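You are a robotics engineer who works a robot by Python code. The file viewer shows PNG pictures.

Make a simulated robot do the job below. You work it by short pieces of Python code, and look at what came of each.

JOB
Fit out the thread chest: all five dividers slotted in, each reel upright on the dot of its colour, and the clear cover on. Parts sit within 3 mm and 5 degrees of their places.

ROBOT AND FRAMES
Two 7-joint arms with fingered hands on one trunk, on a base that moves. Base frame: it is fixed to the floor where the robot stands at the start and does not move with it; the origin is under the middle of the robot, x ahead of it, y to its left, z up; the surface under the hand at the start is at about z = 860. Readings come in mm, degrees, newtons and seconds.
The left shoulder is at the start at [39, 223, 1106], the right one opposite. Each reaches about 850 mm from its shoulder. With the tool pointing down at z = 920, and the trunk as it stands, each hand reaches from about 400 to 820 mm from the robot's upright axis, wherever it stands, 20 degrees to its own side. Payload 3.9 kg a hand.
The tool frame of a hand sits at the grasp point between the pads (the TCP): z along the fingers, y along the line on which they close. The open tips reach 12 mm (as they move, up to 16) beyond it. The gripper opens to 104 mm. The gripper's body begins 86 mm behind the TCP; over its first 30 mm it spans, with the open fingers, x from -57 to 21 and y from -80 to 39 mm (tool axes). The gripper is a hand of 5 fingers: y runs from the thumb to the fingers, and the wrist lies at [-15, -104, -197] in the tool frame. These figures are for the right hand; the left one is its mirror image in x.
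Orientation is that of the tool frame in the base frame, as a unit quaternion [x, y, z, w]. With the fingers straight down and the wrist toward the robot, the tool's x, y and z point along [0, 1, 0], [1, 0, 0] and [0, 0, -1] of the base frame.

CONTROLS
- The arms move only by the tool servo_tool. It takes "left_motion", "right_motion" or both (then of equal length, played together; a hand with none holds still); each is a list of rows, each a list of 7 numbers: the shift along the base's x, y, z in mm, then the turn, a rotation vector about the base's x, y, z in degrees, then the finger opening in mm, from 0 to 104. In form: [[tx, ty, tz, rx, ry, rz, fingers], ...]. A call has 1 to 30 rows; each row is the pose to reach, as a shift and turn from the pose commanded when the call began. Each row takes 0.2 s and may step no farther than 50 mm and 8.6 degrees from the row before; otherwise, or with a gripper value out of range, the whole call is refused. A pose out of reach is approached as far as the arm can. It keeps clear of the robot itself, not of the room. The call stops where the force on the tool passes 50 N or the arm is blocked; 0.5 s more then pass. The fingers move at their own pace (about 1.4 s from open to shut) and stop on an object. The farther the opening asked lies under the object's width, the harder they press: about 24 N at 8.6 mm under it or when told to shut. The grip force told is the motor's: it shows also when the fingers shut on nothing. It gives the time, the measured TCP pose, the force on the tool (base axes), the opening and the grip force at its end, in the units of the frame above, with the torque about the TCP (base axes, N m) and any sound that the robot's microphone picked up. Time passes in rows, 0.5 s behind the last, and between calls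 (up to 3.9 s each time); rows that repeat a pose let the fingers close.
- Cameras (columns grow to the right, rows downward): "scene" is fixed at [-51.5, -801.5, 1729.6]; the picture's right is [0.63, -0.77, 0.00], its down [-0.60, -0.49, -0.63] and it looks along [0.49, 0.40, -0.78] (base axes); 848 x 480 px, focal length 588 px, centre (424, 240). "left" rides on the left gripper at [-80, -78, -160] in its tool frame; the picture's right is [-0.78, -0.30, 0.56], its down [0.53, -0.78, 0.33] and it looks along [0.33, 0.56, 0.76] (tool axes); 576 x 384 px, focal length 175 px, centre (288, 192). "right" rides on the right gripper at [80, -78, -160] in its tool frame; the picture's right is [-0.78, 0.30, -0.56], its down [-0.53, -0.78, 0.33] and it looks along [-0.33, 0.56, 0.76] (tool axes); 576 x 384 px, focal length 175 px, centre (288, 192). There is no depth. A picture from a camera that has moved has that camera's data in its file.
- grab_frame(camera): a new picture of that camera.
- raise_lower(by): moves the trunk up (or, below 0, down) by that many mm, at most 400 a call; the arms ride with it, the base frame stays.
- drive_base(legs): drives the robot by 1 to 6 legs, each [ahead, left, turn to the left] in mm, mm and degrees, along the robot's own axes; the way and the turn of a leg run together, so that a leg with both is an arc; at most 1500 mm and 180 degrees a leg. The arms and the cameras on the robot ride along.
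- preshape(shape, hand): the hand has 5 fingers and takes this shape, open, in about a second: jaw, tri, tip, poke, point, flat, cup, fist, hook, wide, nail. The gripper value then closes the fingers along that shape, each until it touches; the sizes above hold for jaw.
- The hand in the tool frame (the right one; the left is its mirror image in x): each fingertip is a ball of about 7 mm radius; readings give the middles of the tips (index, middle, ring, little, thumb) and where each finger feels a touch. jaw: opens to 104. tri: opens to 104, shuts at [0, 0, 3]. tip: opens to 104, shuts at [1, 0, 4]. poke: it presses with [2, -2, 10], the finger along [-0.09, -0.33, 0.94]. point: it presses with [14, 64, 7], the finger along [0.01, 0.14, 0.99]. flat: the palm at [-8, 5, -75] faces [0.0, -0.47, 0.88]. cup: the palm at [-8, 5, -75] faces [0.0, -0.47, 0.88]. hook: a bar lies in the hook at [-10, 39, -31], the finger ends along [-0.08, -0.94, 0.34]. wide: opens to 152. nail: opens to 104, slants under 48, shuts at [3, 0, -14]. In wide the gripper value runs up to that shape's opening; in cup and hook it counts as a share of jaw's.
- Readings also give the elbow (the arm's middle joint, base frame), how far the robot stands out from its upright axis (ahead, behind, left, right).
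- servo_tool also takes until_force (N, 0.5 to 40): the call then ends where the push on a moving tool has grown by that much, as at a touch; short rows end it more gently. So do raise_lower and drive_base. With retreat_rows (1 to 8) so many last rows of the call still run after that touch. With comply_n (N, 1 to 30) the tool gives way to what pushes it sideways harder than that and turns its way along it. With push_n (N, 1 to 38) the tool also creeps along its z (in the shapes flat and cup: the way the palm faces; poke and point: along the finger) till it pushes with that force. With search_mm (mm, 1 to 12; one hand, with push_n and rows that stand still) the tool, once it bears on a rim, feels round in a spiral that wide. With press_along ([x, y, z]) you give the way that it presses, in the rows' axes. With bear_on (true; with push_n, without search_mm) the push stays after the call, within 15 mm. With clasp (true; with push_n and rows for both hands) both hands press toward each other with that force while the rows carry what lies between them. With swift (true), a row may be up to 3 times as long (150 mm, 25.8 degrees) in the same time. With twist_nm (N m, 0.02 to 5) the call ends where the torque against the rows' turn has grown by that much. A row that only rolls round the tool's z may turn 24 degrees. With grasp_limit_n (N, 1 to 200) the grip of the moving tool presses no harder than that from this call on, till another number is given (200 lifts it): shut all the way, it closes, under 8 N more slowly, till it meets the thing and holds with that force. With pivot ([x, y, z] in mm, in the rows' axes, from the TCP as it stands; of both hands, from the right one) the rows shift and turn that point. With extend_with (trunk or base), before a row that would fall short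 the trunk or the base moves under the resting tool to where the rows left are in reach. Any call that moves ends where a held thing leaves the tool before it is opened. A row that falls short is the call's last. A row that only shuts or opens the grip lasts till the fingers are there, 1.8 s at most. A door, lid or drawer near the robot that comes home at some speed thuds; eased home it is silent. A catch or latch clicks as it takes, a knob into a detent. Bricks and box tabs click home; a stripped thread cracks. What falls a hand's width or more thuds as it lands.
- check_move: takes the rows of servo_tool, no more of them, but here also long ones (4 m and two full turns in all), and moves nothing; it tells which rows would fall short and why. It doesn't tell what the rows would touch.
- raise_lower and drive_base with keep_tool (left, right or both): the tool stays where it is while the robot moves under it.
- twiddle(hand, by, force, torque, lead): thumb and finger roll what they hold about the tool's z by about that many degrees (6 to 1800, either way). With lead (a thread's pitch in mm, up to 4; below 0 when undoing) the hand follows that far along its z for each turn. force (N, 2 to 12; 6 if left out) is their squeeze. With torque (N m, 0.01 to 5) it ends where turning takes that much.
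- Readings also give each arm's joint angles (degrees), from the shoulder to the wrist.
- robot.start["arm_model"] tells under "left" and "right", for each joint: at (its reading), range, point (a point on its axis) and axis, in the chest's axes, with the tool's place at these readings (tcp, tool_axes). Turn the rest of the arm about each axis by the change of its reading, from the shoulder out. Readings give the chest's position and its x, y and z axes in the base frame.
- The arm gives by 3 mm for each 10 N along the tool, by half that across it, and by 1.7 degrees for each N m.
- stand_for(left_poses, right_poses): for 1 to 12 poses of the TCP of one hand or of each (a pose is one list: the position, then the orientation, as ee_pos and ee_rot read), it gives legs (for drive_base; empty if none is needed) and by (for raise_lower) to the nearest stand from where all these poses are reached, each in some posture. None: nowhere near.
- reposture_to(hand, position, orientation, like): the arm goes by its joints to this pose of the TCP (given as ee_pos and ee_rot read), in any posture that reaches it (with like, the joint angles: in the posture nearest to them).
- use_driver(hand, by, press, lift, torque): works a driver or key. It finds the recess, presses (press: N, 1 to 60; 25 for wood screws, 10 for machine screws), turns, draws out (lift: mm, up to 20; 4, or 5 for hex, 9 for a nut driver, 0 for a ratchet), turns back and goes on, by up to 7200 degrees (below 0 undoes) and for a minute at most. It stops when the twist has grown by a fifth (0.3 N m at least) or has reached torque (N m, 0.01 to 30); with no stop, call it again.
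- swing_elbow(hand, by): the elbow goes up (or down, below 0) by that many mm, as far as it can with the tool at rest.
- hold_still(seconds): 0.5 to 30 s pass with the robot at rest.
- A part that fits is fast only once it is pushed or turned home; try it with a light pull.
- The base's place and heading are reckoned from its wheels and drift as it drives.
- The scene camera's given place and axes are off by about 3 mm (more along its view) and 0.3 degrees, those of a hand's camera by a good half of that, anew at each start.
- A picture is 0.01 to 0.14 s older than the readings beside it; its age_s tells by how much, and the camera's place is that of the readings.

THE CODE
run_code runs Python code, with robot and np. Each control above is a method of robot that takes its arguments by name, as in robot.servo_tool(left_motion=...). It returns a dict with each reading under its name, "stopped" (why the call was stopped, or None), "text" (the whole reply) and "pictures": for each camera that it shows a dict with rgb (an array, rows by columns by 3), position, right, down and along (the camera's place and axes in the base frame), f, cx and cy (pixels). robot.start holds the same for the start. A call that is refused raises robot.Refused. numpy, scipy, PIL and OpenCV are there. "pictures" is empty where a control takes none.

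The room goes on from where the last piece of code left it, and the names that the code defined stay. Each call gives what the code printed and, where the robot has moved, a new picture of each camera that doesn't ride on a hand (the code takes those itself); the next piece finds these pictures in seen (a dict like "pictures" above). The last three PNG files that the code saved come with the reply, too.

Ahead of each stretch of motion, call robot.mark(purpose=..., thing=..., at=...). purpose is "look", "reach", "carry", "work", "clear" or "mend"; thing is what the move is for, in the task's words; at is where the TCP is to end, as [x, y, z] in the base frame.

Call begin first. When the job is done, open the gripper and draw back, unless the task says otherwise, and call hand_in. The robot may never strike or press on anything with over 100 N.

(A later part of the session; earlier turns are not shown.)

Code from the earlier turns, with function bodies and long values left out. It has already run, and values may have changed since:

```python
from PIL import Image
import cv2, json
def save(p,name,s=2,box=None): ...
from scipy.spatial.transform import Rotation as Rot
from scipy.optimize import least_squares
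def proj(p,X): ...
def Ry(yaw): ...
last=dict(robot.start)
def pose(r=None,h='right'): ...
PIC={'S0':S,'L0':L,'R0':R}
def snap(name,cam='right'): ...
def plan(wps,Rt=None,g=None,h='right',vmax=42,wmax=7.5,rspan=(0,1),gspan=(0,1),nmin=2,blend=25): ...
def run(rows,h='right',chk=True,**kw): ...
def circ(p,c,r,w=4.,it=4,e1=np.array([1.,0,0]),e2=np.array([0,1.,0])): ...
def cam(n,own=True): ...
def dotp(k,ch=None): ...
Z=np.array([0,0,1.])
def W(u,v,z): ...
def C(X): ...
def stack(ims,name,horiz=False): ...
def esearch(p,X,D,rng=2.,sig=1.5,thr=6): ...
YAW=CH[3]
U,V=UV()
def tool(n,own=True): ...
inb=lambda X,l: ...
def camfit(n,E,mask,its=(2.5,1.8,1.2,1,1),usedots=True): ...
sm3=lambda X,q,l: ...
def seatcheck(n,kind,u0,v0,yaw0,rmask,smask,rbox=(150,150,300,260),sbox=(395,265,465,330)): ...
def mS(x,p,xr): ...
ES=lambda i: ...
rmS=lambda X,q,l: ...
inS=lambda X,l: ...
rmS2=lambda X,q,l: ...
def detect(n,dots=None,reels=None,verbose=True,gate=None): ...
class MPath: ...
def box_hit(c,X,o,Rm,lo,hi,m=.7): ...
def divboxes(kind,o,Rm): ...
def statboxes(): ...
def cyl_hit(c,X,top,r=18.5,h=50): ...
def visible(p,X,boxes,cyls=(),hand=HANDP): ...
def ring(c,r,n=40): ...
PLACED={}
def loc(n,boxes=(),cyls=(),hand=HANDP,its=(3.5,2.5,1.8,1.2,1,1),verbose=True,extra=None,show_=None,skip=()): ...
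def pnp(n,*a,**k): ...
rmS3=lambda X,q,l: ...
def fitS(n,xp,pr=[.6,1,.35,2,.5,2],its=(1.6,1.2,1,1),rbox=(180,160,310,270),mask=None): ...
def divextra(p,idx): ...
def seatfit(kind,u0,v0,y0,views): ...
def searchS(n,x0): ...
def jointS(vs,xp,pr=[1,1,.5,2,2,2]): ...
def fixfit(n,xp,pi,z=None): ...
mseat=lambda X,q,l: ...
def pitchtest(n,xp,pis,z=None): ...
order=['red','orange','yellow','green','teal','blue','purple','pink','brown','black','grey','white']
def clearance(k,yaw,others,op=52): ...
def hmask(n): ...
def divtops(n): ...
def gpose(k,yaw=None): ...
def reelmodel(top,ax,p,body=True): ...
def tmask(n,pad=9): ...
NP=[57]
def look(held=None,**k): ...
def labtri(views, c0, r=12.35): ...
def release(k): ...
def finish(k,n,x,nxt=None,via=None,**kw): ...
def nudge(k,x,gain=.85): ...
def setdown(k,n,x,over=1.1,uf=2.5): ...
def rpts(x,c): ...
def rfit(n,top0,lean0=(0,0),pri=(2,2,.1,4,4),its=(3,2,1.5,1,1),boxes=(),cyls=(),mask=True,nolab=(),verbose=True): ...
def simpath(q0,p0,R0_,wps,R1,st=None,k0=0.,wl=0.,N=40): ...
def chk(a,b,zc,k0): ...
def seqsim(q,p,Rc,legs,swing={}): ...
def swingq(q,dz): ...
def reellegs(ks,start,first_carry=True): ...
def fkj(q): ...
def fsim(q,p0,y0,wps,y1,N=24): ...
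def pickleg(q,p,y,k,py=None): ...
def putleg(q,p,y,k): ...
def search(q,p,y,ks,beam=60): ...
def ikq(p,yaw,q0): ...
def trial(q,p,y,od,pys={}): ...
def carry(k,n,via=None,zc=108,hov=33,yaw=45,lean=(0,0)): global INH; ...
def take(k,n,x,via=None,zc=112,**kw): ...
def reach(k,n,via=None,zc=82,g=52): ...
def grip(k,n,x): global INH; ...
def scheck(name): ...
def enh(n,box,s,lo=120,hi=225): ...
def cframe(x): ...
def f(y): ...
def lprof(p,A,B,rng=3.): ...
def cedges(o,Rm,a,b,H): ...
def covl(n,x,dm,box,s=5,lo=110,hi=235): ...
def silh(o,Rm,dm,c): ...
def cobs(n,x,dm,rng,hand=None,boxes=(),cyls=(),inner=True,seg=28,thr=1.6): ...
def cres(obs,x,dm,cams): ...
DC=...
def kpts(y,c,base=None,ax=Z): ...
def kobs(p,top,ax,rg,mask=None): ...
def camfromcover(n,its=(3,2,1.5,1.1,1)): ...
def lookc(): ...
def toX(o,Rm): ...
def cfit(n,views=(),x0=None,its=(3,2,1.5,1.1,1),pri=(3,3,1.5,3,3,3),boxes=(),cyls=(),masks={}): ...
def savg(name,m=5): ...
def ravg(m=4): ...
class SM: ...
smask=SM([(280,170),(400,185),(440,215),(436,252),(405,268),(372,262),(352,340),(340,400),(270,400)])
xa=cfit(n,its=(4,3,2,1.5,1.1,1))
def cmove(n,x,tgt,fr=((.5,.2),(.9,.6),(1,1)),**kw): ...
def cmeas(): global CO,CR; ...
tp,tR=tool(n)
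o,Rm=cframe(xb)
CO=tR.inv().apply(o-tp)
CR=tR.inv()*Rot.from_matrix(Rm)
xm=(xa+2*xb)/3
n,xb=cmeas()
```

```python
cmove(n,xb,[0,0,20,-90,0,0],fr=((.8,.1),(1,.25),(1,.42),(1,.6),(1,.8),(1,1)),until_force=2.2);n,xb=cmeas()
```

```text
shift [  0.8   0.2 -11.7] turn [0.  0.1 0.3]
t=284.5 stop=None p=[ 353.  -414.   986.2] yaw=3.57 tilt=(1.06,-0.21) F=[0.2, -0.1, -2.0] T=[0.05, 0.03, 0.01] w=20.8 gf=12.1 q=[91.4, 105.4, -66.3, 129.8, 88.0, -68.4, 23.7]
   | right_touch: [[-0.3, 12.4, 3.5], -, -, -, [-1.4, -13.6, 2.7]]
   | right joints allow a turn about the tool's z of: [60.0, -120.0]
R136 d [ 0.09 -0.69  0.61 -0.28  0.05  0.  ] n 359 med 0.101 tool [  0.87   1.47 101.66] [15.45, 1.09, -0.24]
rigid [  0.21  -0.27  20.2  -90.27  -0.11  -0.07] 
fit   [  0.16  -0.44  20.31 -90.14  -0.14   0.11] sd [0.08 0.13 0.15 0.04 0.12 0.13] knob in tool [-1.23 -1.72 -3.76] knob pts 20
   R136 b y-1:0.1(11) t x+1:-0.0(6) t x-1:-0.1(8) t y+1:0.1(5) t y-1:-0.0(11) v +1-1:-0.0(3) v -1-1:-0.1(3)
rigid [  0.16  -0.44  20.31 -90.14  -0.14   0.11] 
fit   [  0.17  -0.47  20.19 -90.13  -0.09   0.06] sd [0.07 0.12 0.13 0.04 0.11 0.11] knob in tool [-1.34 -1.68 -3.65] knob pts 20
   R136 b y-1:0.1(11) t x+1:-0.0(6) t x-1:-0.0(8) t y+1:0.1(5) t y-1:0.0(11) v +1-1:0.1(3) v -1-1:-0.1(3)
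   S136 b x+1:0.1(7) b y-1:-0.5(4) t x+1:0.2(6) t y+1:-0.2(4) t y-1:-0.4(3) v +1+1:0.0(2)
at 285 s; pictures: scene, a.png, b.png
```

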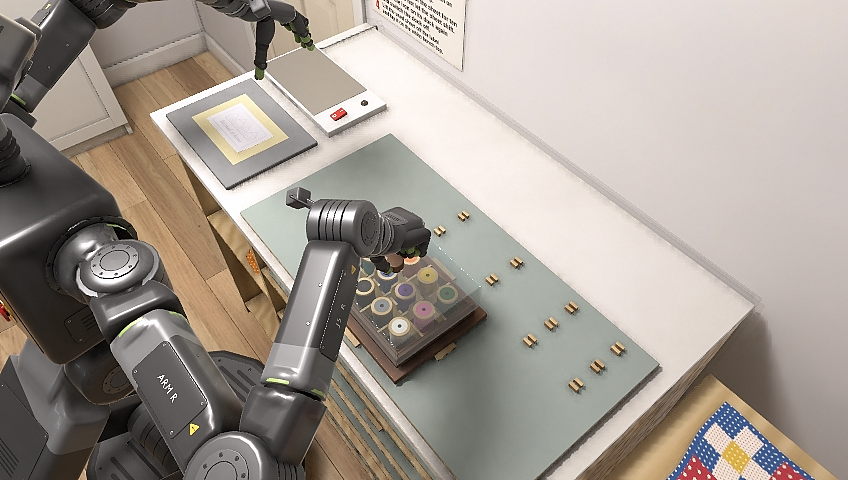

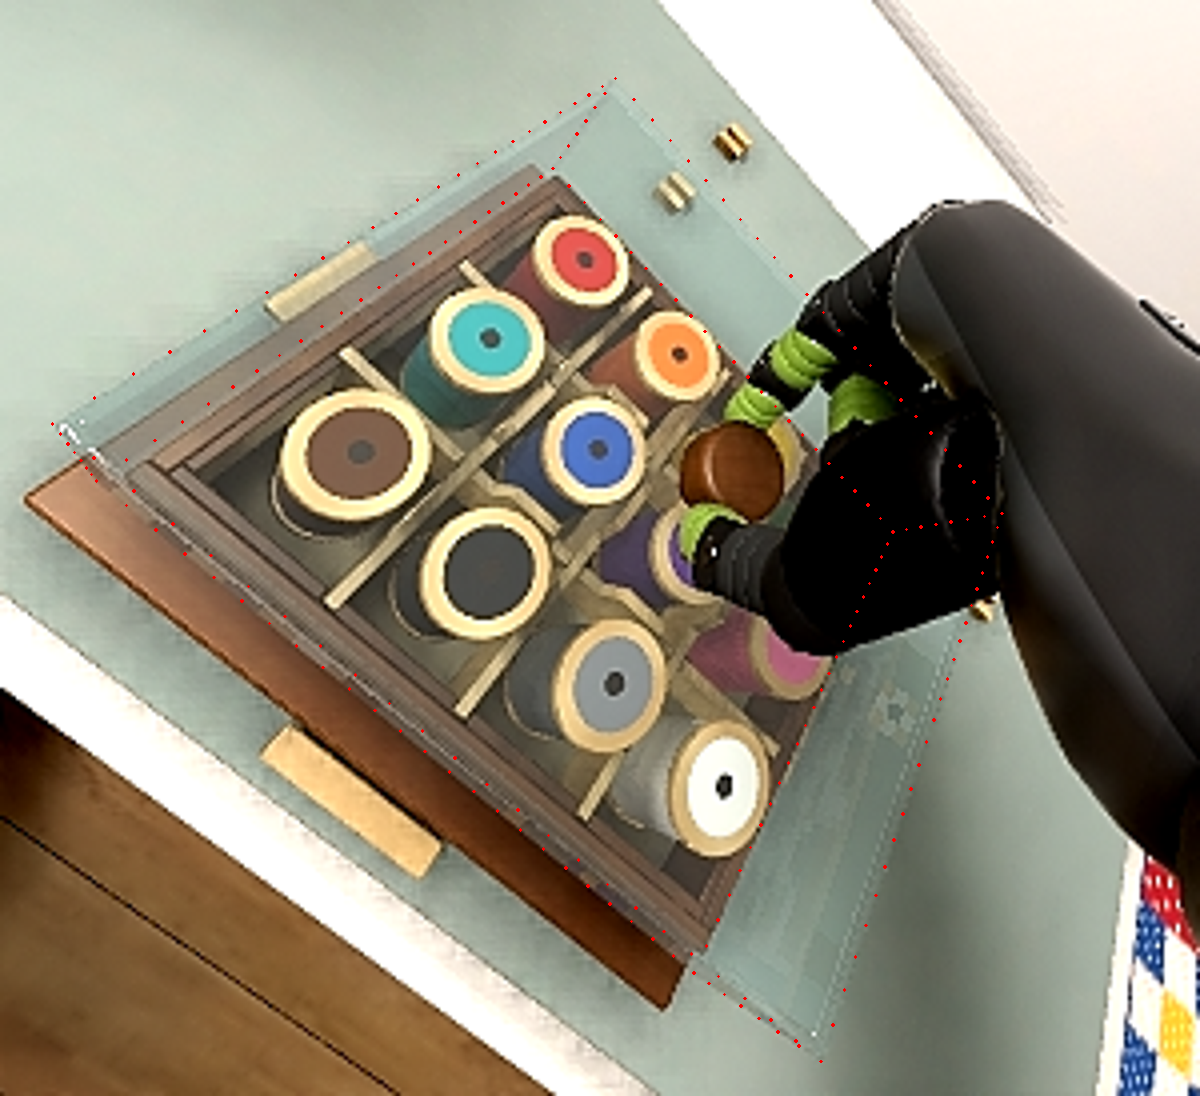

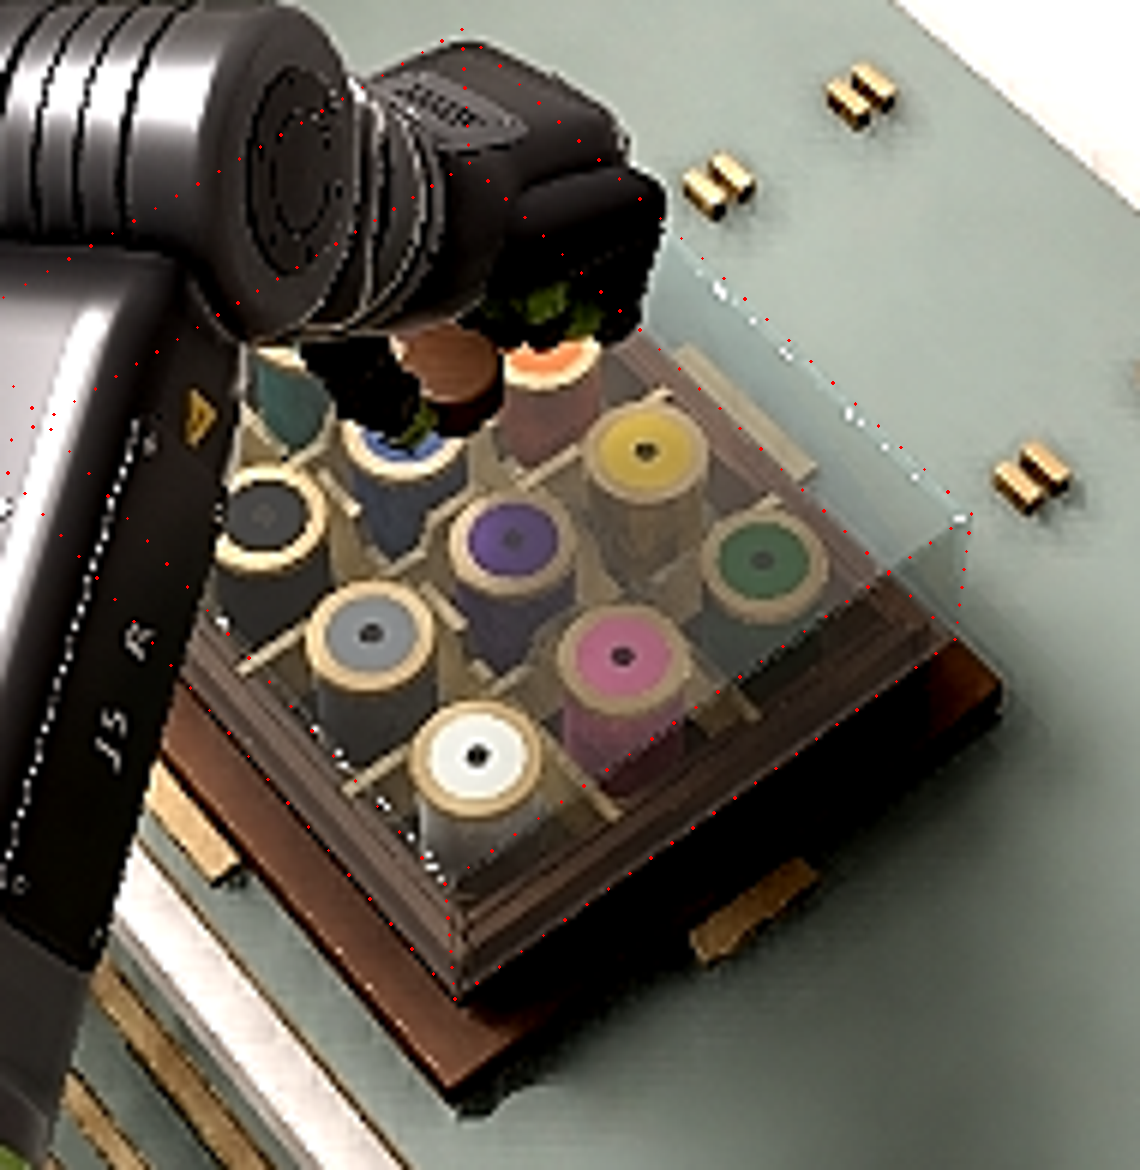

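```python
h=xb[2]+6.5;zs=[4,9,14,17.5,19.5,21,22.2,23.4,24.5,25.6,h]
cmove(n,xb,[0,0,-6.5,-90,0,0],fr=[(min(1,(i+1)/2),z/h) for i,z in enumerate(zs)],until_force=6);n,xb=cmeas()
```

```text
shift [  0.    0.4 -26.7] turn [0.1 0.1 0.1]
t=287.1 stop=stopped in row 10 (right hand): the force on the tool changed by as much as was asked; the commanded pose now lies on the row's line, as far along as the tool got p=[ 354.  -412.2  966.1] yaw=4.05 tilt=(1.06,-0.21) F=[0.7, 1.3, -0.5] T=[-0.01, 0.01, -0.03] w=21.3 gf=11.6 q=[89.4, 106.6, -69.3, 130.9, 85.8, -63.9, 23.6]
   | right_touch: [[-1.3, 11.0, 3.8], -, -, -, [-1.2, -13.9, 2.9]]
   | right joints allow a turn about the tool's z of: [70.0, -200.0]
   | stopped in row 10 (right hand): the force on the tool changed by as much as was asked; the commanded pose now lies on the row's line, as far along as the tool got
R137 d [ 0.39  0.16 -1.14 -0.19 -0.02  0.01] n 330 med 0.102 tool [ 0.45  2.64 80.73] [15.97, 1.1, -0.1]
rigid [ -0.23   0.88  -0.74 -89.61  -0.09  -0.07] 
fit   [ -0.31   0.76  -0.32 -89.62  -0.03   0.14] sd [0.08 0.16 0.18 0.05 0.12 0.15] knob in tool [-1.15 -1.6  -4.07] knob pts 19
   R137 b y-1:0.1(11) t x+1:-0.2(6) t x-1:-0.1(8) t y+1:0.1(5) t y-1:0.1(11) v +1-1:-0.1(3) v -1-1:-0.1(3)
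rigid [ -0.31   0.76  -0.32 -89.62  -0.03   0.14] 
fit   [ -0.3    0.83  -0.6  -89.61   0.04  -0.04] sd [0.08 0.16 0.17 0.05 0.12 0.16] knob in tool [-1.39 -1.55 -3.79] knob pts 19
   R137 b y-1:0.1(11) t x+1:0.1(6) t x-1:0.0(8) t y+1:0.1(5) t y-1:0.2(11) v +1-1:0.0(3) v -1-1:-0.1(3)
   S137 b x+1:0.2(7) b y-1:-0.4(4) t x+1:0.4(7) t y+1:-0.5(4) t y-1:-0.5(3) v +1+1:0.1(2)
at 287 s; pictures: scene, a.png, b.png
```

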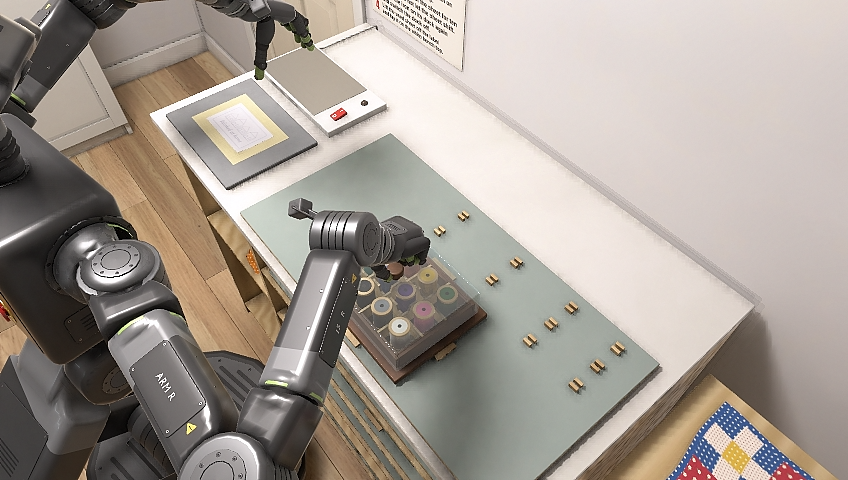

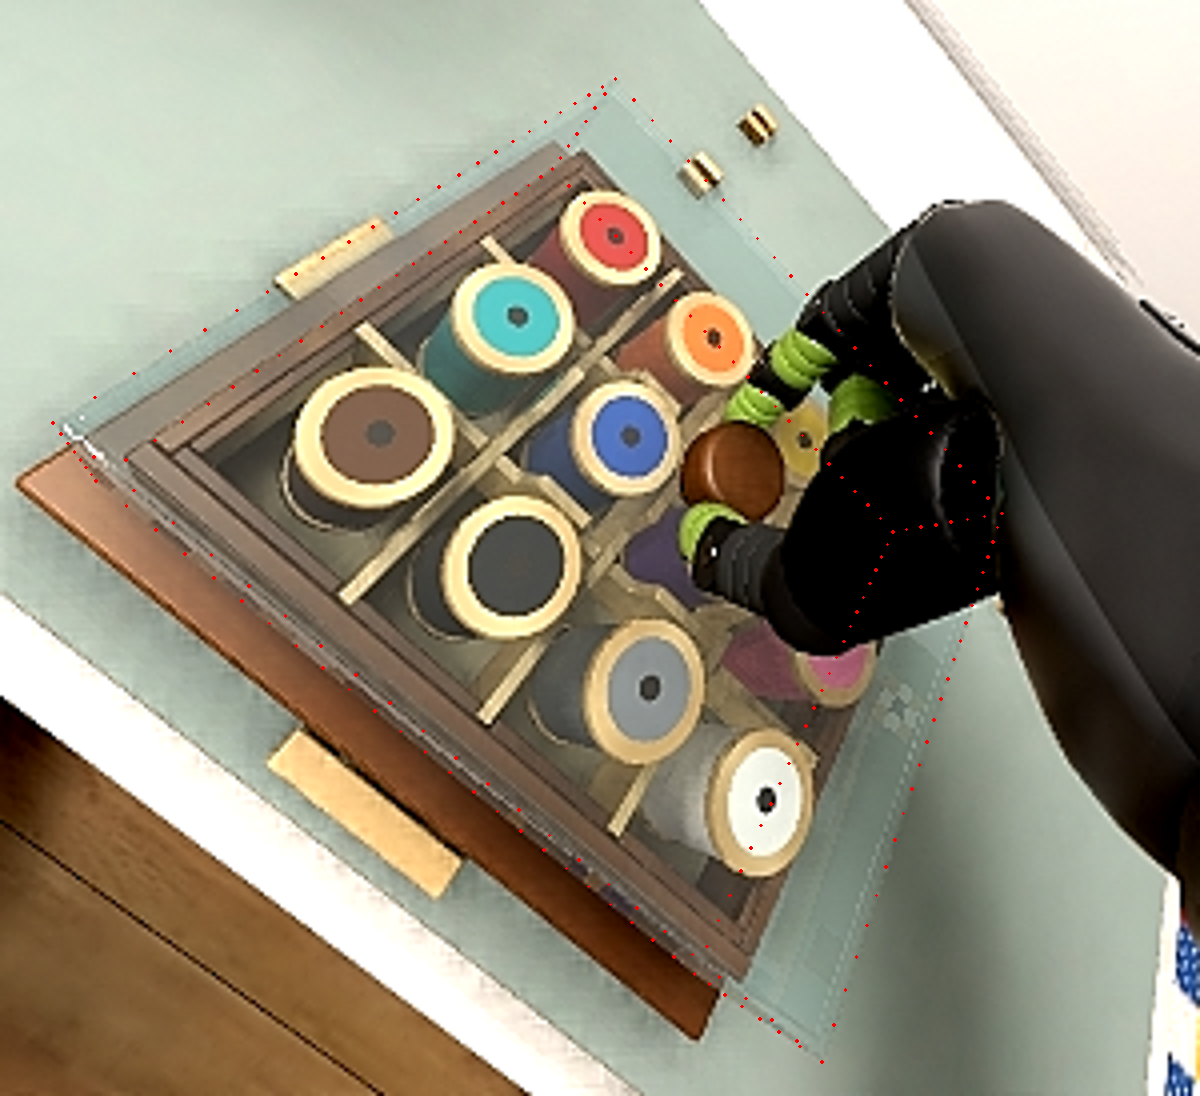

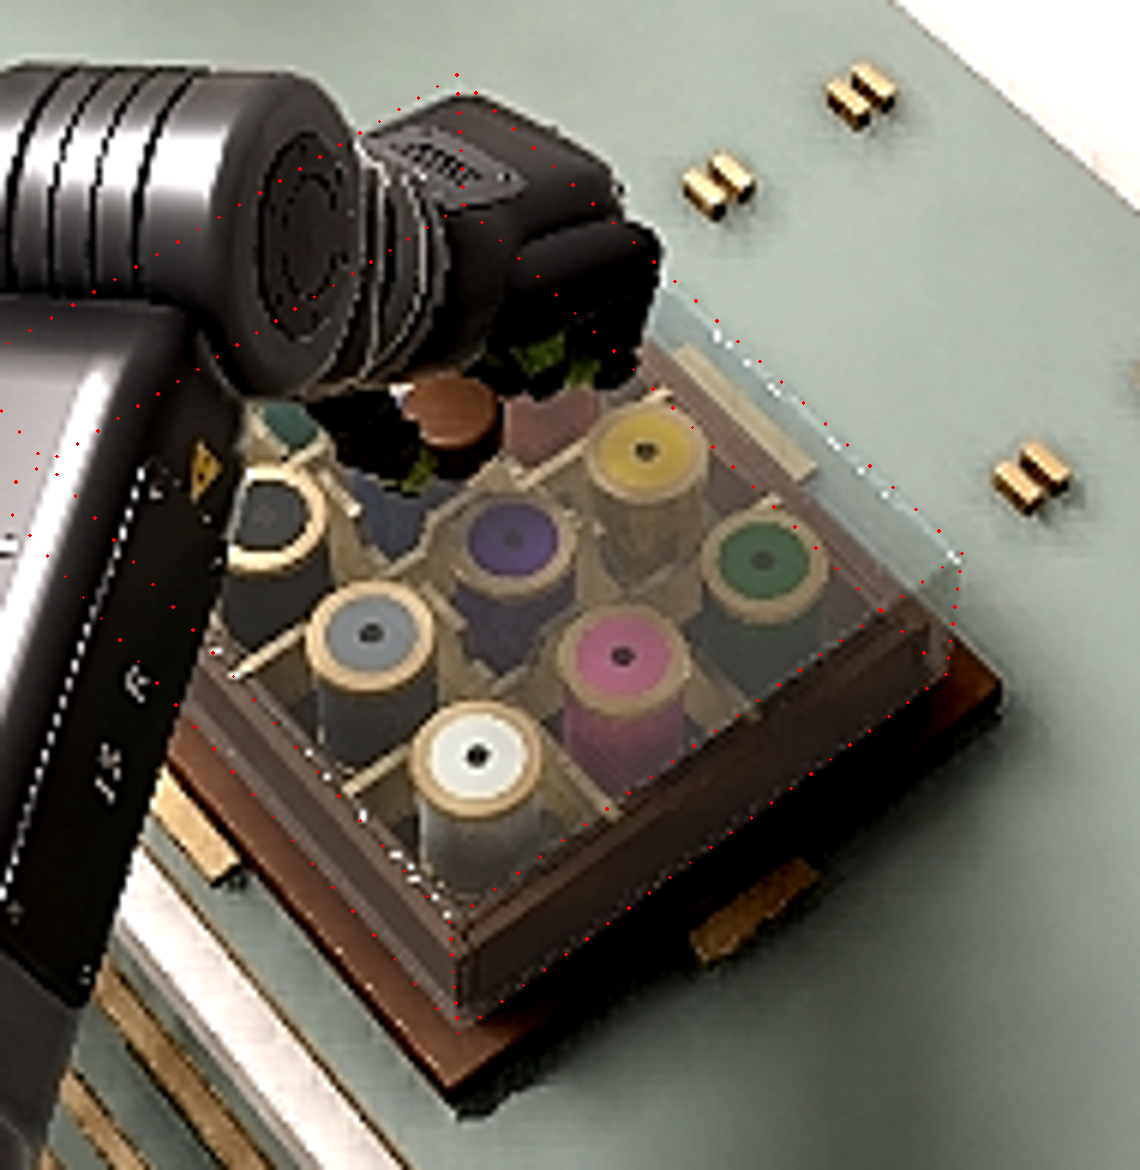

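```python
VW2=['R56','R58','R61','R64','R67','R73','R76','R80','R86','R92','R98','R104','R118','R124','R127','R129','R134','R53','R59','R96','S128','S110']
y=np.array([0,0,97,121,-1.5])
def pl(y):
    u,v,a,b,z=y;return {'u+':(W(u+a,v-b,z),W(u+a,v+b,z),U),'u-':(W(u-a,v-b,z),W(u-a,v+b,z),-U),'v+':(W(u-a,v+b,z),W(u+a,v+b,z),V),'v-':(W(u-a,v-b,z),W(u+a,v-b,z),-V)}
for rg in(3,2,1.5,1,1):
    dat=[]
    for m in VW2:
        p=cam(m);c=np.array(p['position'])
        for k,(A,B,N_) in pl(y).items():
            if (c-A)@N_>-5:continue
            t=np.r_[np.linspace(.03,.35,14),np.linspace(.65,.97,14)];X=A+t[:,None]*(B-A);D=np.tile((B-A)/np.linalg.norm(B-A),(len(t),1))
            v=visible(p,X,statboxes(),list(PLACED.values()),hmask(m) if m[0]=='R' else None)
            q,nn,ok=esearch(p,X,D,rg,rg*.8,thr=20);ok&=v
            if ok.sum()>3:dat.append((m,p,k,t[ok],q[ok],nn[ok]))
    def f(y,sp=False):
        E=pl(y);r=[((proj(p,E[k][0]+t[:,None]*(E[k][1]-E[k][0]))-q)*nn).sum(1)/.3 for m,p,k,t,q,nn in dat]
        return r if sp else np.concatenate(r+[y[:2]/1.])
    s=least_squares(f,y,loss='cauchy');y=s.x
print(np.round(y,2).tolist(),np.sqrt(np.diag(np.linalg.inv(s.jac.T@s.jac))).round(2).tolist(),np.median(np.abs(s.fun))*.3)
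print([(d[0],d[2],round(float(np.median(r))*.3,1)) for d,r in zip(dat,f(y,True))])
```

```text
[0.51, 0.03, 97.23, 121.82, -1.83] [0.04, 0.03, 0.07, 0.07, 0.22] 0.10196084282979898
[('R56', 'u-', -0.0), ('R56', 'v+', 0.0), ('R58', 'u-', -0.2), ('R58', 'v+', -0.1), ('R61', 'u-', 0.1), ('R61', 'v+', 0.1), ('R64', 'u-', 0.0), ('R64', 'v+', 0.0), ('R67', 'u-', -0.0), ('R67', 'v-', 0.1), ('R73', 'u-', -0.0), ('R73', 'v-', 0.0), ('R76', 'u-', 0.1), ('R76', 'v-', 0.0), ('R80', 'v+', 0.0), ('R86', 'v+', -0.1), ('R92', 'v-', 0.1), ('R98', 'v-', 0.0), ('R104', 'v+', -0.1), ('R118', 'v+', 0.3), ('R118', 'v-', -0.1), ('R124', 'v+', -0.0), ('R124', 'v-', 0.0), ('R127', 'v+', 0.1), ('R127', 'v-', 0.6), ('R129', 'u-', -0.3), ('R134', 'u-', 0.4), ('R134', 'v+', -0.1), ('R53', 'u-', -0.1), ('R59', 'u+', -0.0), ('R59', 'u-', -0.2), ('R96', 'u+', 0.1), ('S128', 'u+', -0.1), ('S110', 'u+', -0.1)]
at 287 s; pictures: none, as the robot has not moved
```

```python
T=W(-20,-240,170)
robot.mark(purpose='clear',thing='clear cover',at=T.round(1).tolist())
run([[0,0,0,0,0,0,46]],grasp_limit_n=200)
c0=C(pose()[0]);wps=[W(c0[0],c0[1],150),T]
print(fsim(last['right_joint angles'],pose()[0],16,wps,25))
run(plan(wps,Ry(YAW+25),104,vmax=38,blend=35,rspan=(.2,1),gspan=(.1,.7)))
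savg('S138',6);save(PIC['S138'],'a.png',6.5,(300,205,500,395))
n=ravg(3);save(PIC[n],'b.png',4,(60,20,380,260))
```

```text
t=288.6 stop=None p=[ 354.4 -412.1  965.7] yaw=4.05 tilt=(1.06,-0.21) F=[-0.7, 0.5, 0.5] T=[0.0, 0.01, -0.01] w=46.2 gf=0.1 q=[89.4, 106.5, -69.3, 130.8, 85.7, -63.8, 23.7]
   | right_mean force: [-0.25, -0.03, 0.29]
   | right joints allow a turn about the tool's z of: [70.0, -200.0]
(array([ 97.1, 108.1, -60.5,  81.3, 108.6, -89. , -35.3]), np.float64(13.873379753841988), 400, np.float64(218.14025166775184), array([-361.4, -204.3,  219.1]))
t=291.3 stop=None p=[ 281.9 -647.6 1055.8] yaw=12.66 tilt=(0.23,0.11) F=[-0.7, 0.1, 0.3] T=[-0.01, 0.04, -0.03] w=97.0 gf=0.0 q=[96.5, 107.8, -59.7, 81.1, 108.1, -90.0, -34.7]
   | right joints allow a turn about the tool's z of: [110.0, -40.0]
at 298 s; pictures: scene, a.png, b.png
```

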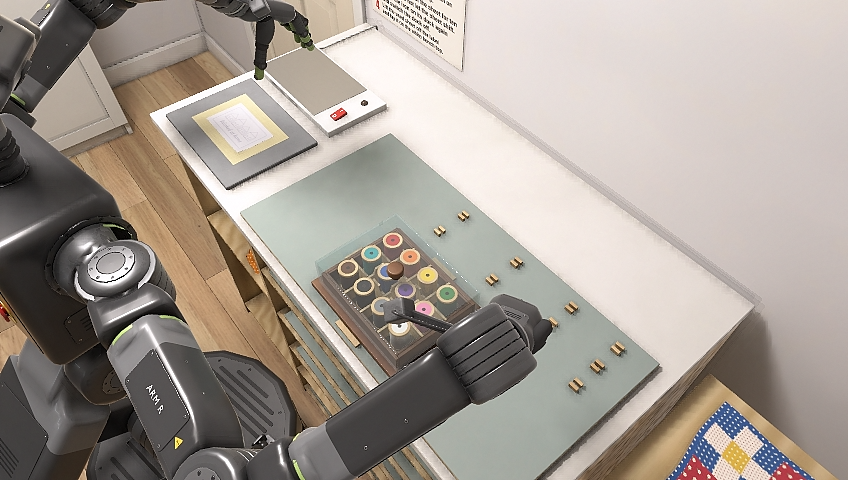

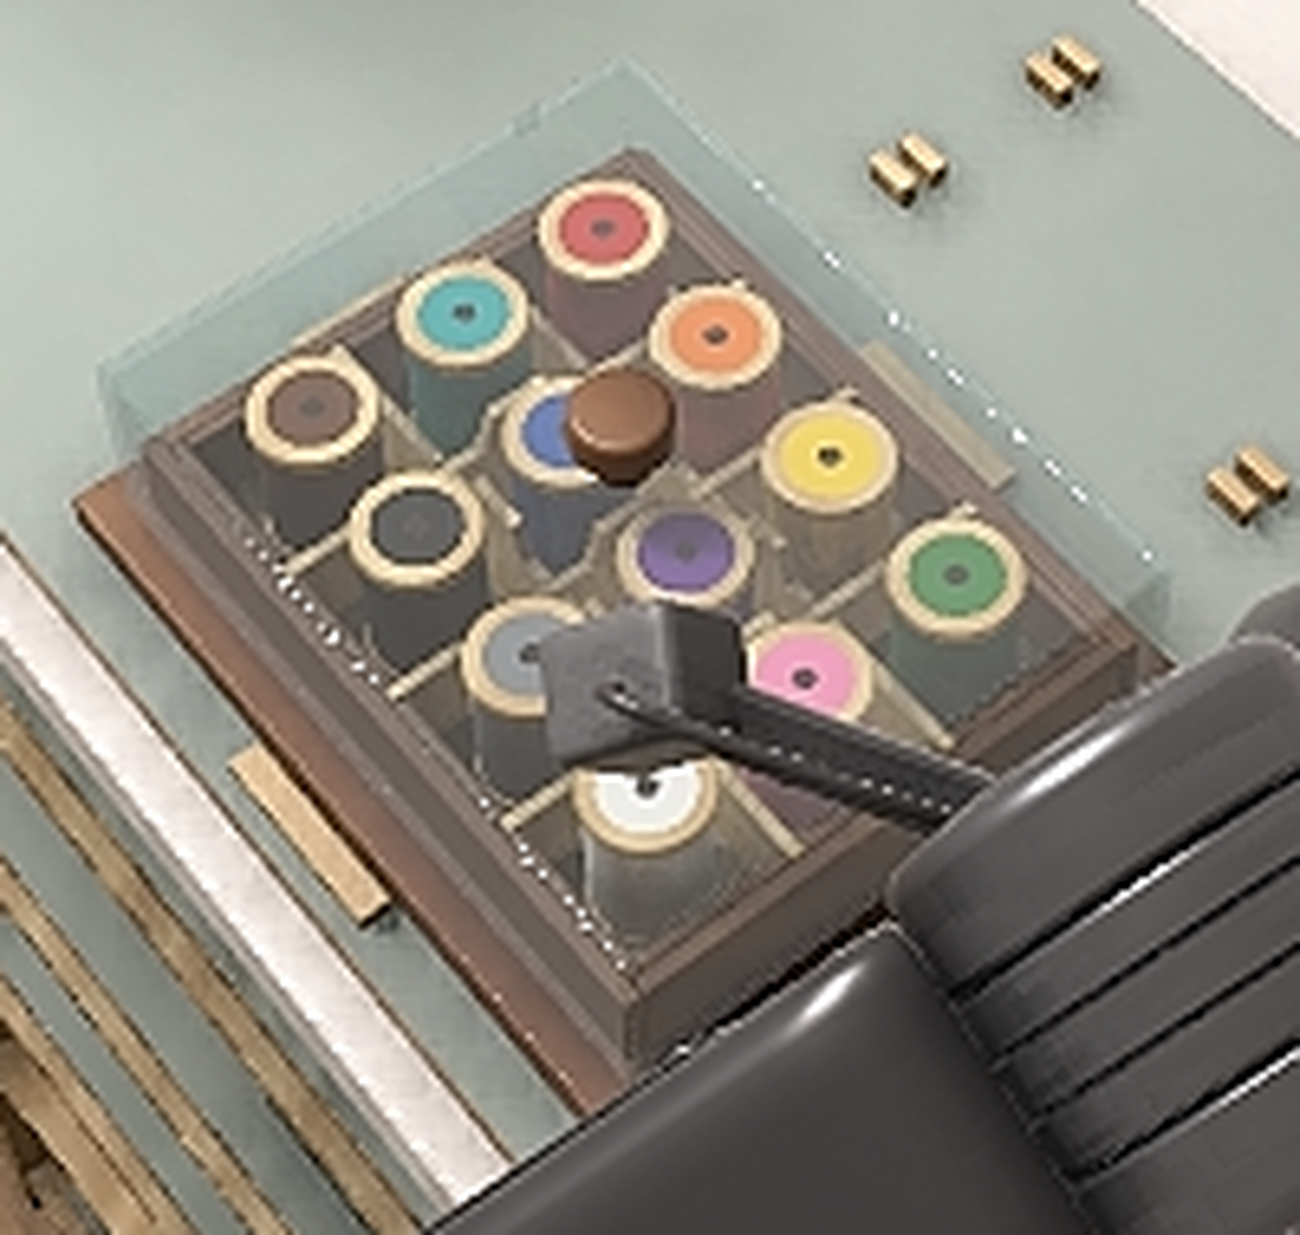

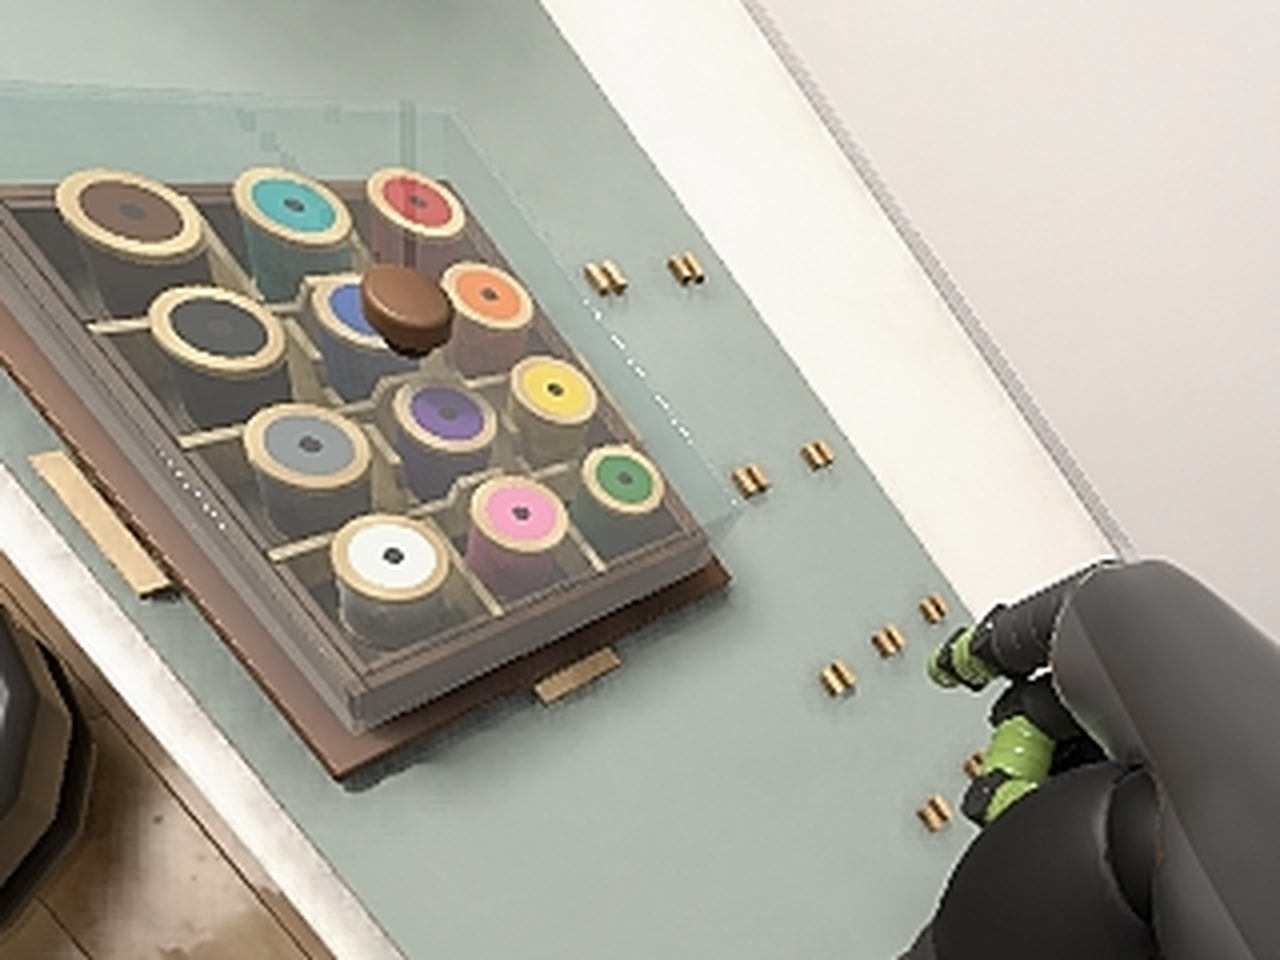

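```python
loc(n,hand=hmask(n),extra=divtops(n))
for k in order:
    out=[]
    for m in('S138',n):
        o=circ(cam(m),PLACED[k],12.35,2.5);out.append(None if o is None else (np.round((C(o[0])-C(dotp(k)))[:2],1).tolist(),int(o[2])))
    print(k,out)
sm2=SM([(380,295),(420,295),(455,315),(560,285),(560,400),(340,440),(385,372),(436,340),(380,325)])
x=xb.copy();cams={m:cam(m) for m in('S138',n)}
for rg in(2,1.5,1.1,1):
    obs=cobs(n,x,DC,rg,hand=hmask(n),seg=20)+cobs('S138',x,DC,rg,hand=sm2,seg=22);w=np.array([(1 if o_[5] else .4) for o_ in obs])
    x=least_squares(lambda x:cres(obs,x,DC,cams)*w/.3,x,loss='cauchy',f_scale=1.5).x
print('cover',x.round(2).tolist(),len(obs))
P_=divtops(n);X=np.concatenate([a for a,b in P_]);D=np.concatenate([b for a,b in P_]);p=cam(n);v=visible(p,X,statboxes(),list(PLACED.values()),hmask(n));q,nn,ok=esearch(p,X[v],D[v],1.5,1.2,thr=7)
print('divider top edges: n',ok.sum(),'median px',np.median(np.abs(((proj(p,X[v])-q)*nn).sum(1)[ok])).round(2))
s0=np.asarray(robot.start['pictures']['scene']['rgb']).astype(np.uint8)
stack([Image.fromarray(s0),Image.fromarray(np.asarray(PIC['S138']['rgb']).astype(np.uint8))],'a.png')
```

```text
R138 d [-0.07 -0.28 -0.35 -0.03  0.04 -0.04] n 382 med 0.1 tool [ -21.51 -242.08  169.67] [24.67, 0.21, 0.07]
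red [([-0.7, -0.1], 72), ([-0.7, -0.2], 67)]
orange [([0.6, 0.6], 72), ([0.3, 0.3], 72)]
yellow [([-1.4, 0.2], 45), ([-1.6, -0.2], 72)]
green [([0.8, -0.3], 72), ([0.5, -0.7], 72)]
teal [([1.5, 0.2], 72), ([1.4, 0.1], 72)]
blue [([-0.1, 0.6], 40), ([0.1, -0.0], 37)]
purple [([0.5, -0.3], 51), ([0.4, -0.5], 49)]
pink [([0.0, 0.0], 50), ([-0.0, -0.4], 72)]
brown [([1.2, -0.3], 72), ([1.0, -0.4], 72)]
black [([0.7, 0.5], 72), ([0.5, 0.4], 72)]
grey [([0.7, -0.3], 49), ([0.3, -0.7], 72)]
white [([-0.3, 0.1], 45), ([-0.4, -0.1], 72)]
cover [-0.02, 1.16, -2.45, -89.54, 0.81, -0.48] 103
divider top edges: n 125 median px 0.1
at 298 s; pictures: a.png
```

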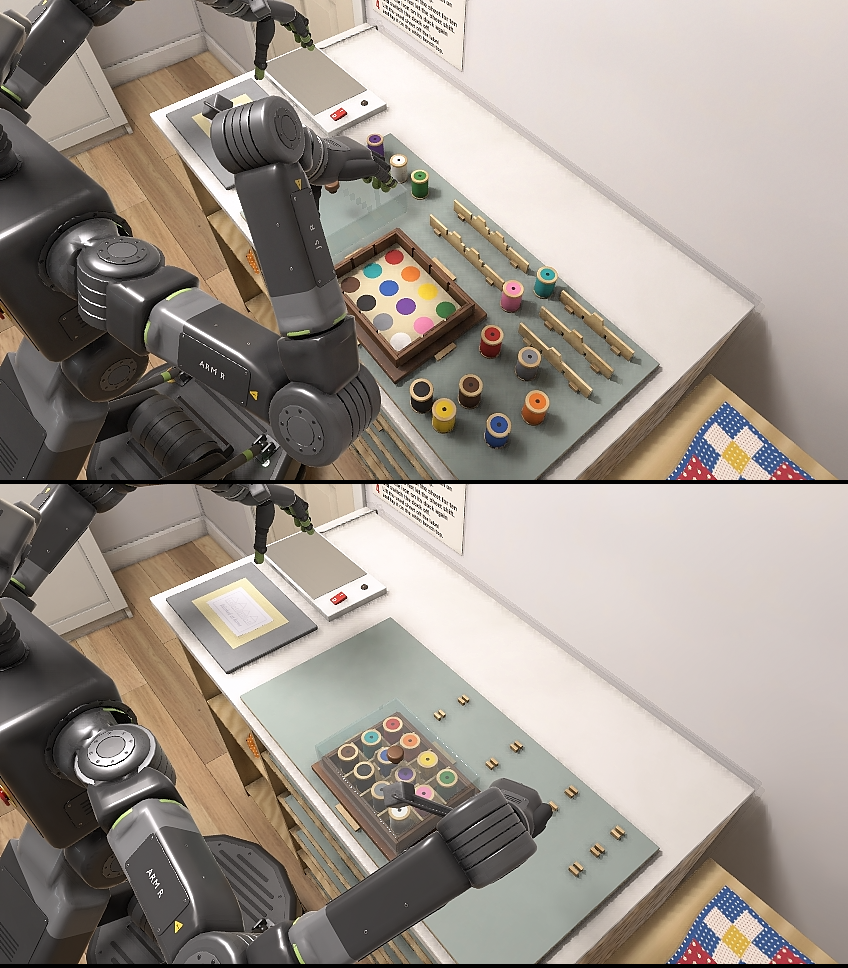

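```python
top=W(-.3,.8,84.5)
for rg in(2.5,1.8,1.2,1):
    dat=[]
    for m in('S138',n):
        p=cam(m);X,q,nn,ok=kobs(p,top,Z,rg);dat.append((p,X-top,q,nn,ok))
    top=least_squares(lambda t:np.concatenate([((proj(p,t+X)-q)*nn).sum(1)[ok]/.3 for p,X,q,nn,ok in dat]),top,loss='cauchy').x
print('knob top',C(top),'rise over its height on the mat',C(top)[2]-72.25,'chest floor over mat (from reels)',49.4-37.85)
```

```text
knob top [-0.   0.3 84.1] rise over its height on the mat 11.884405066735098 chest floor over mat (from reels) 11.549999999999997
at 298 s; pictures: none, as the robot has not moved
```

Request:
hand_in()

```text
Handed in.
```

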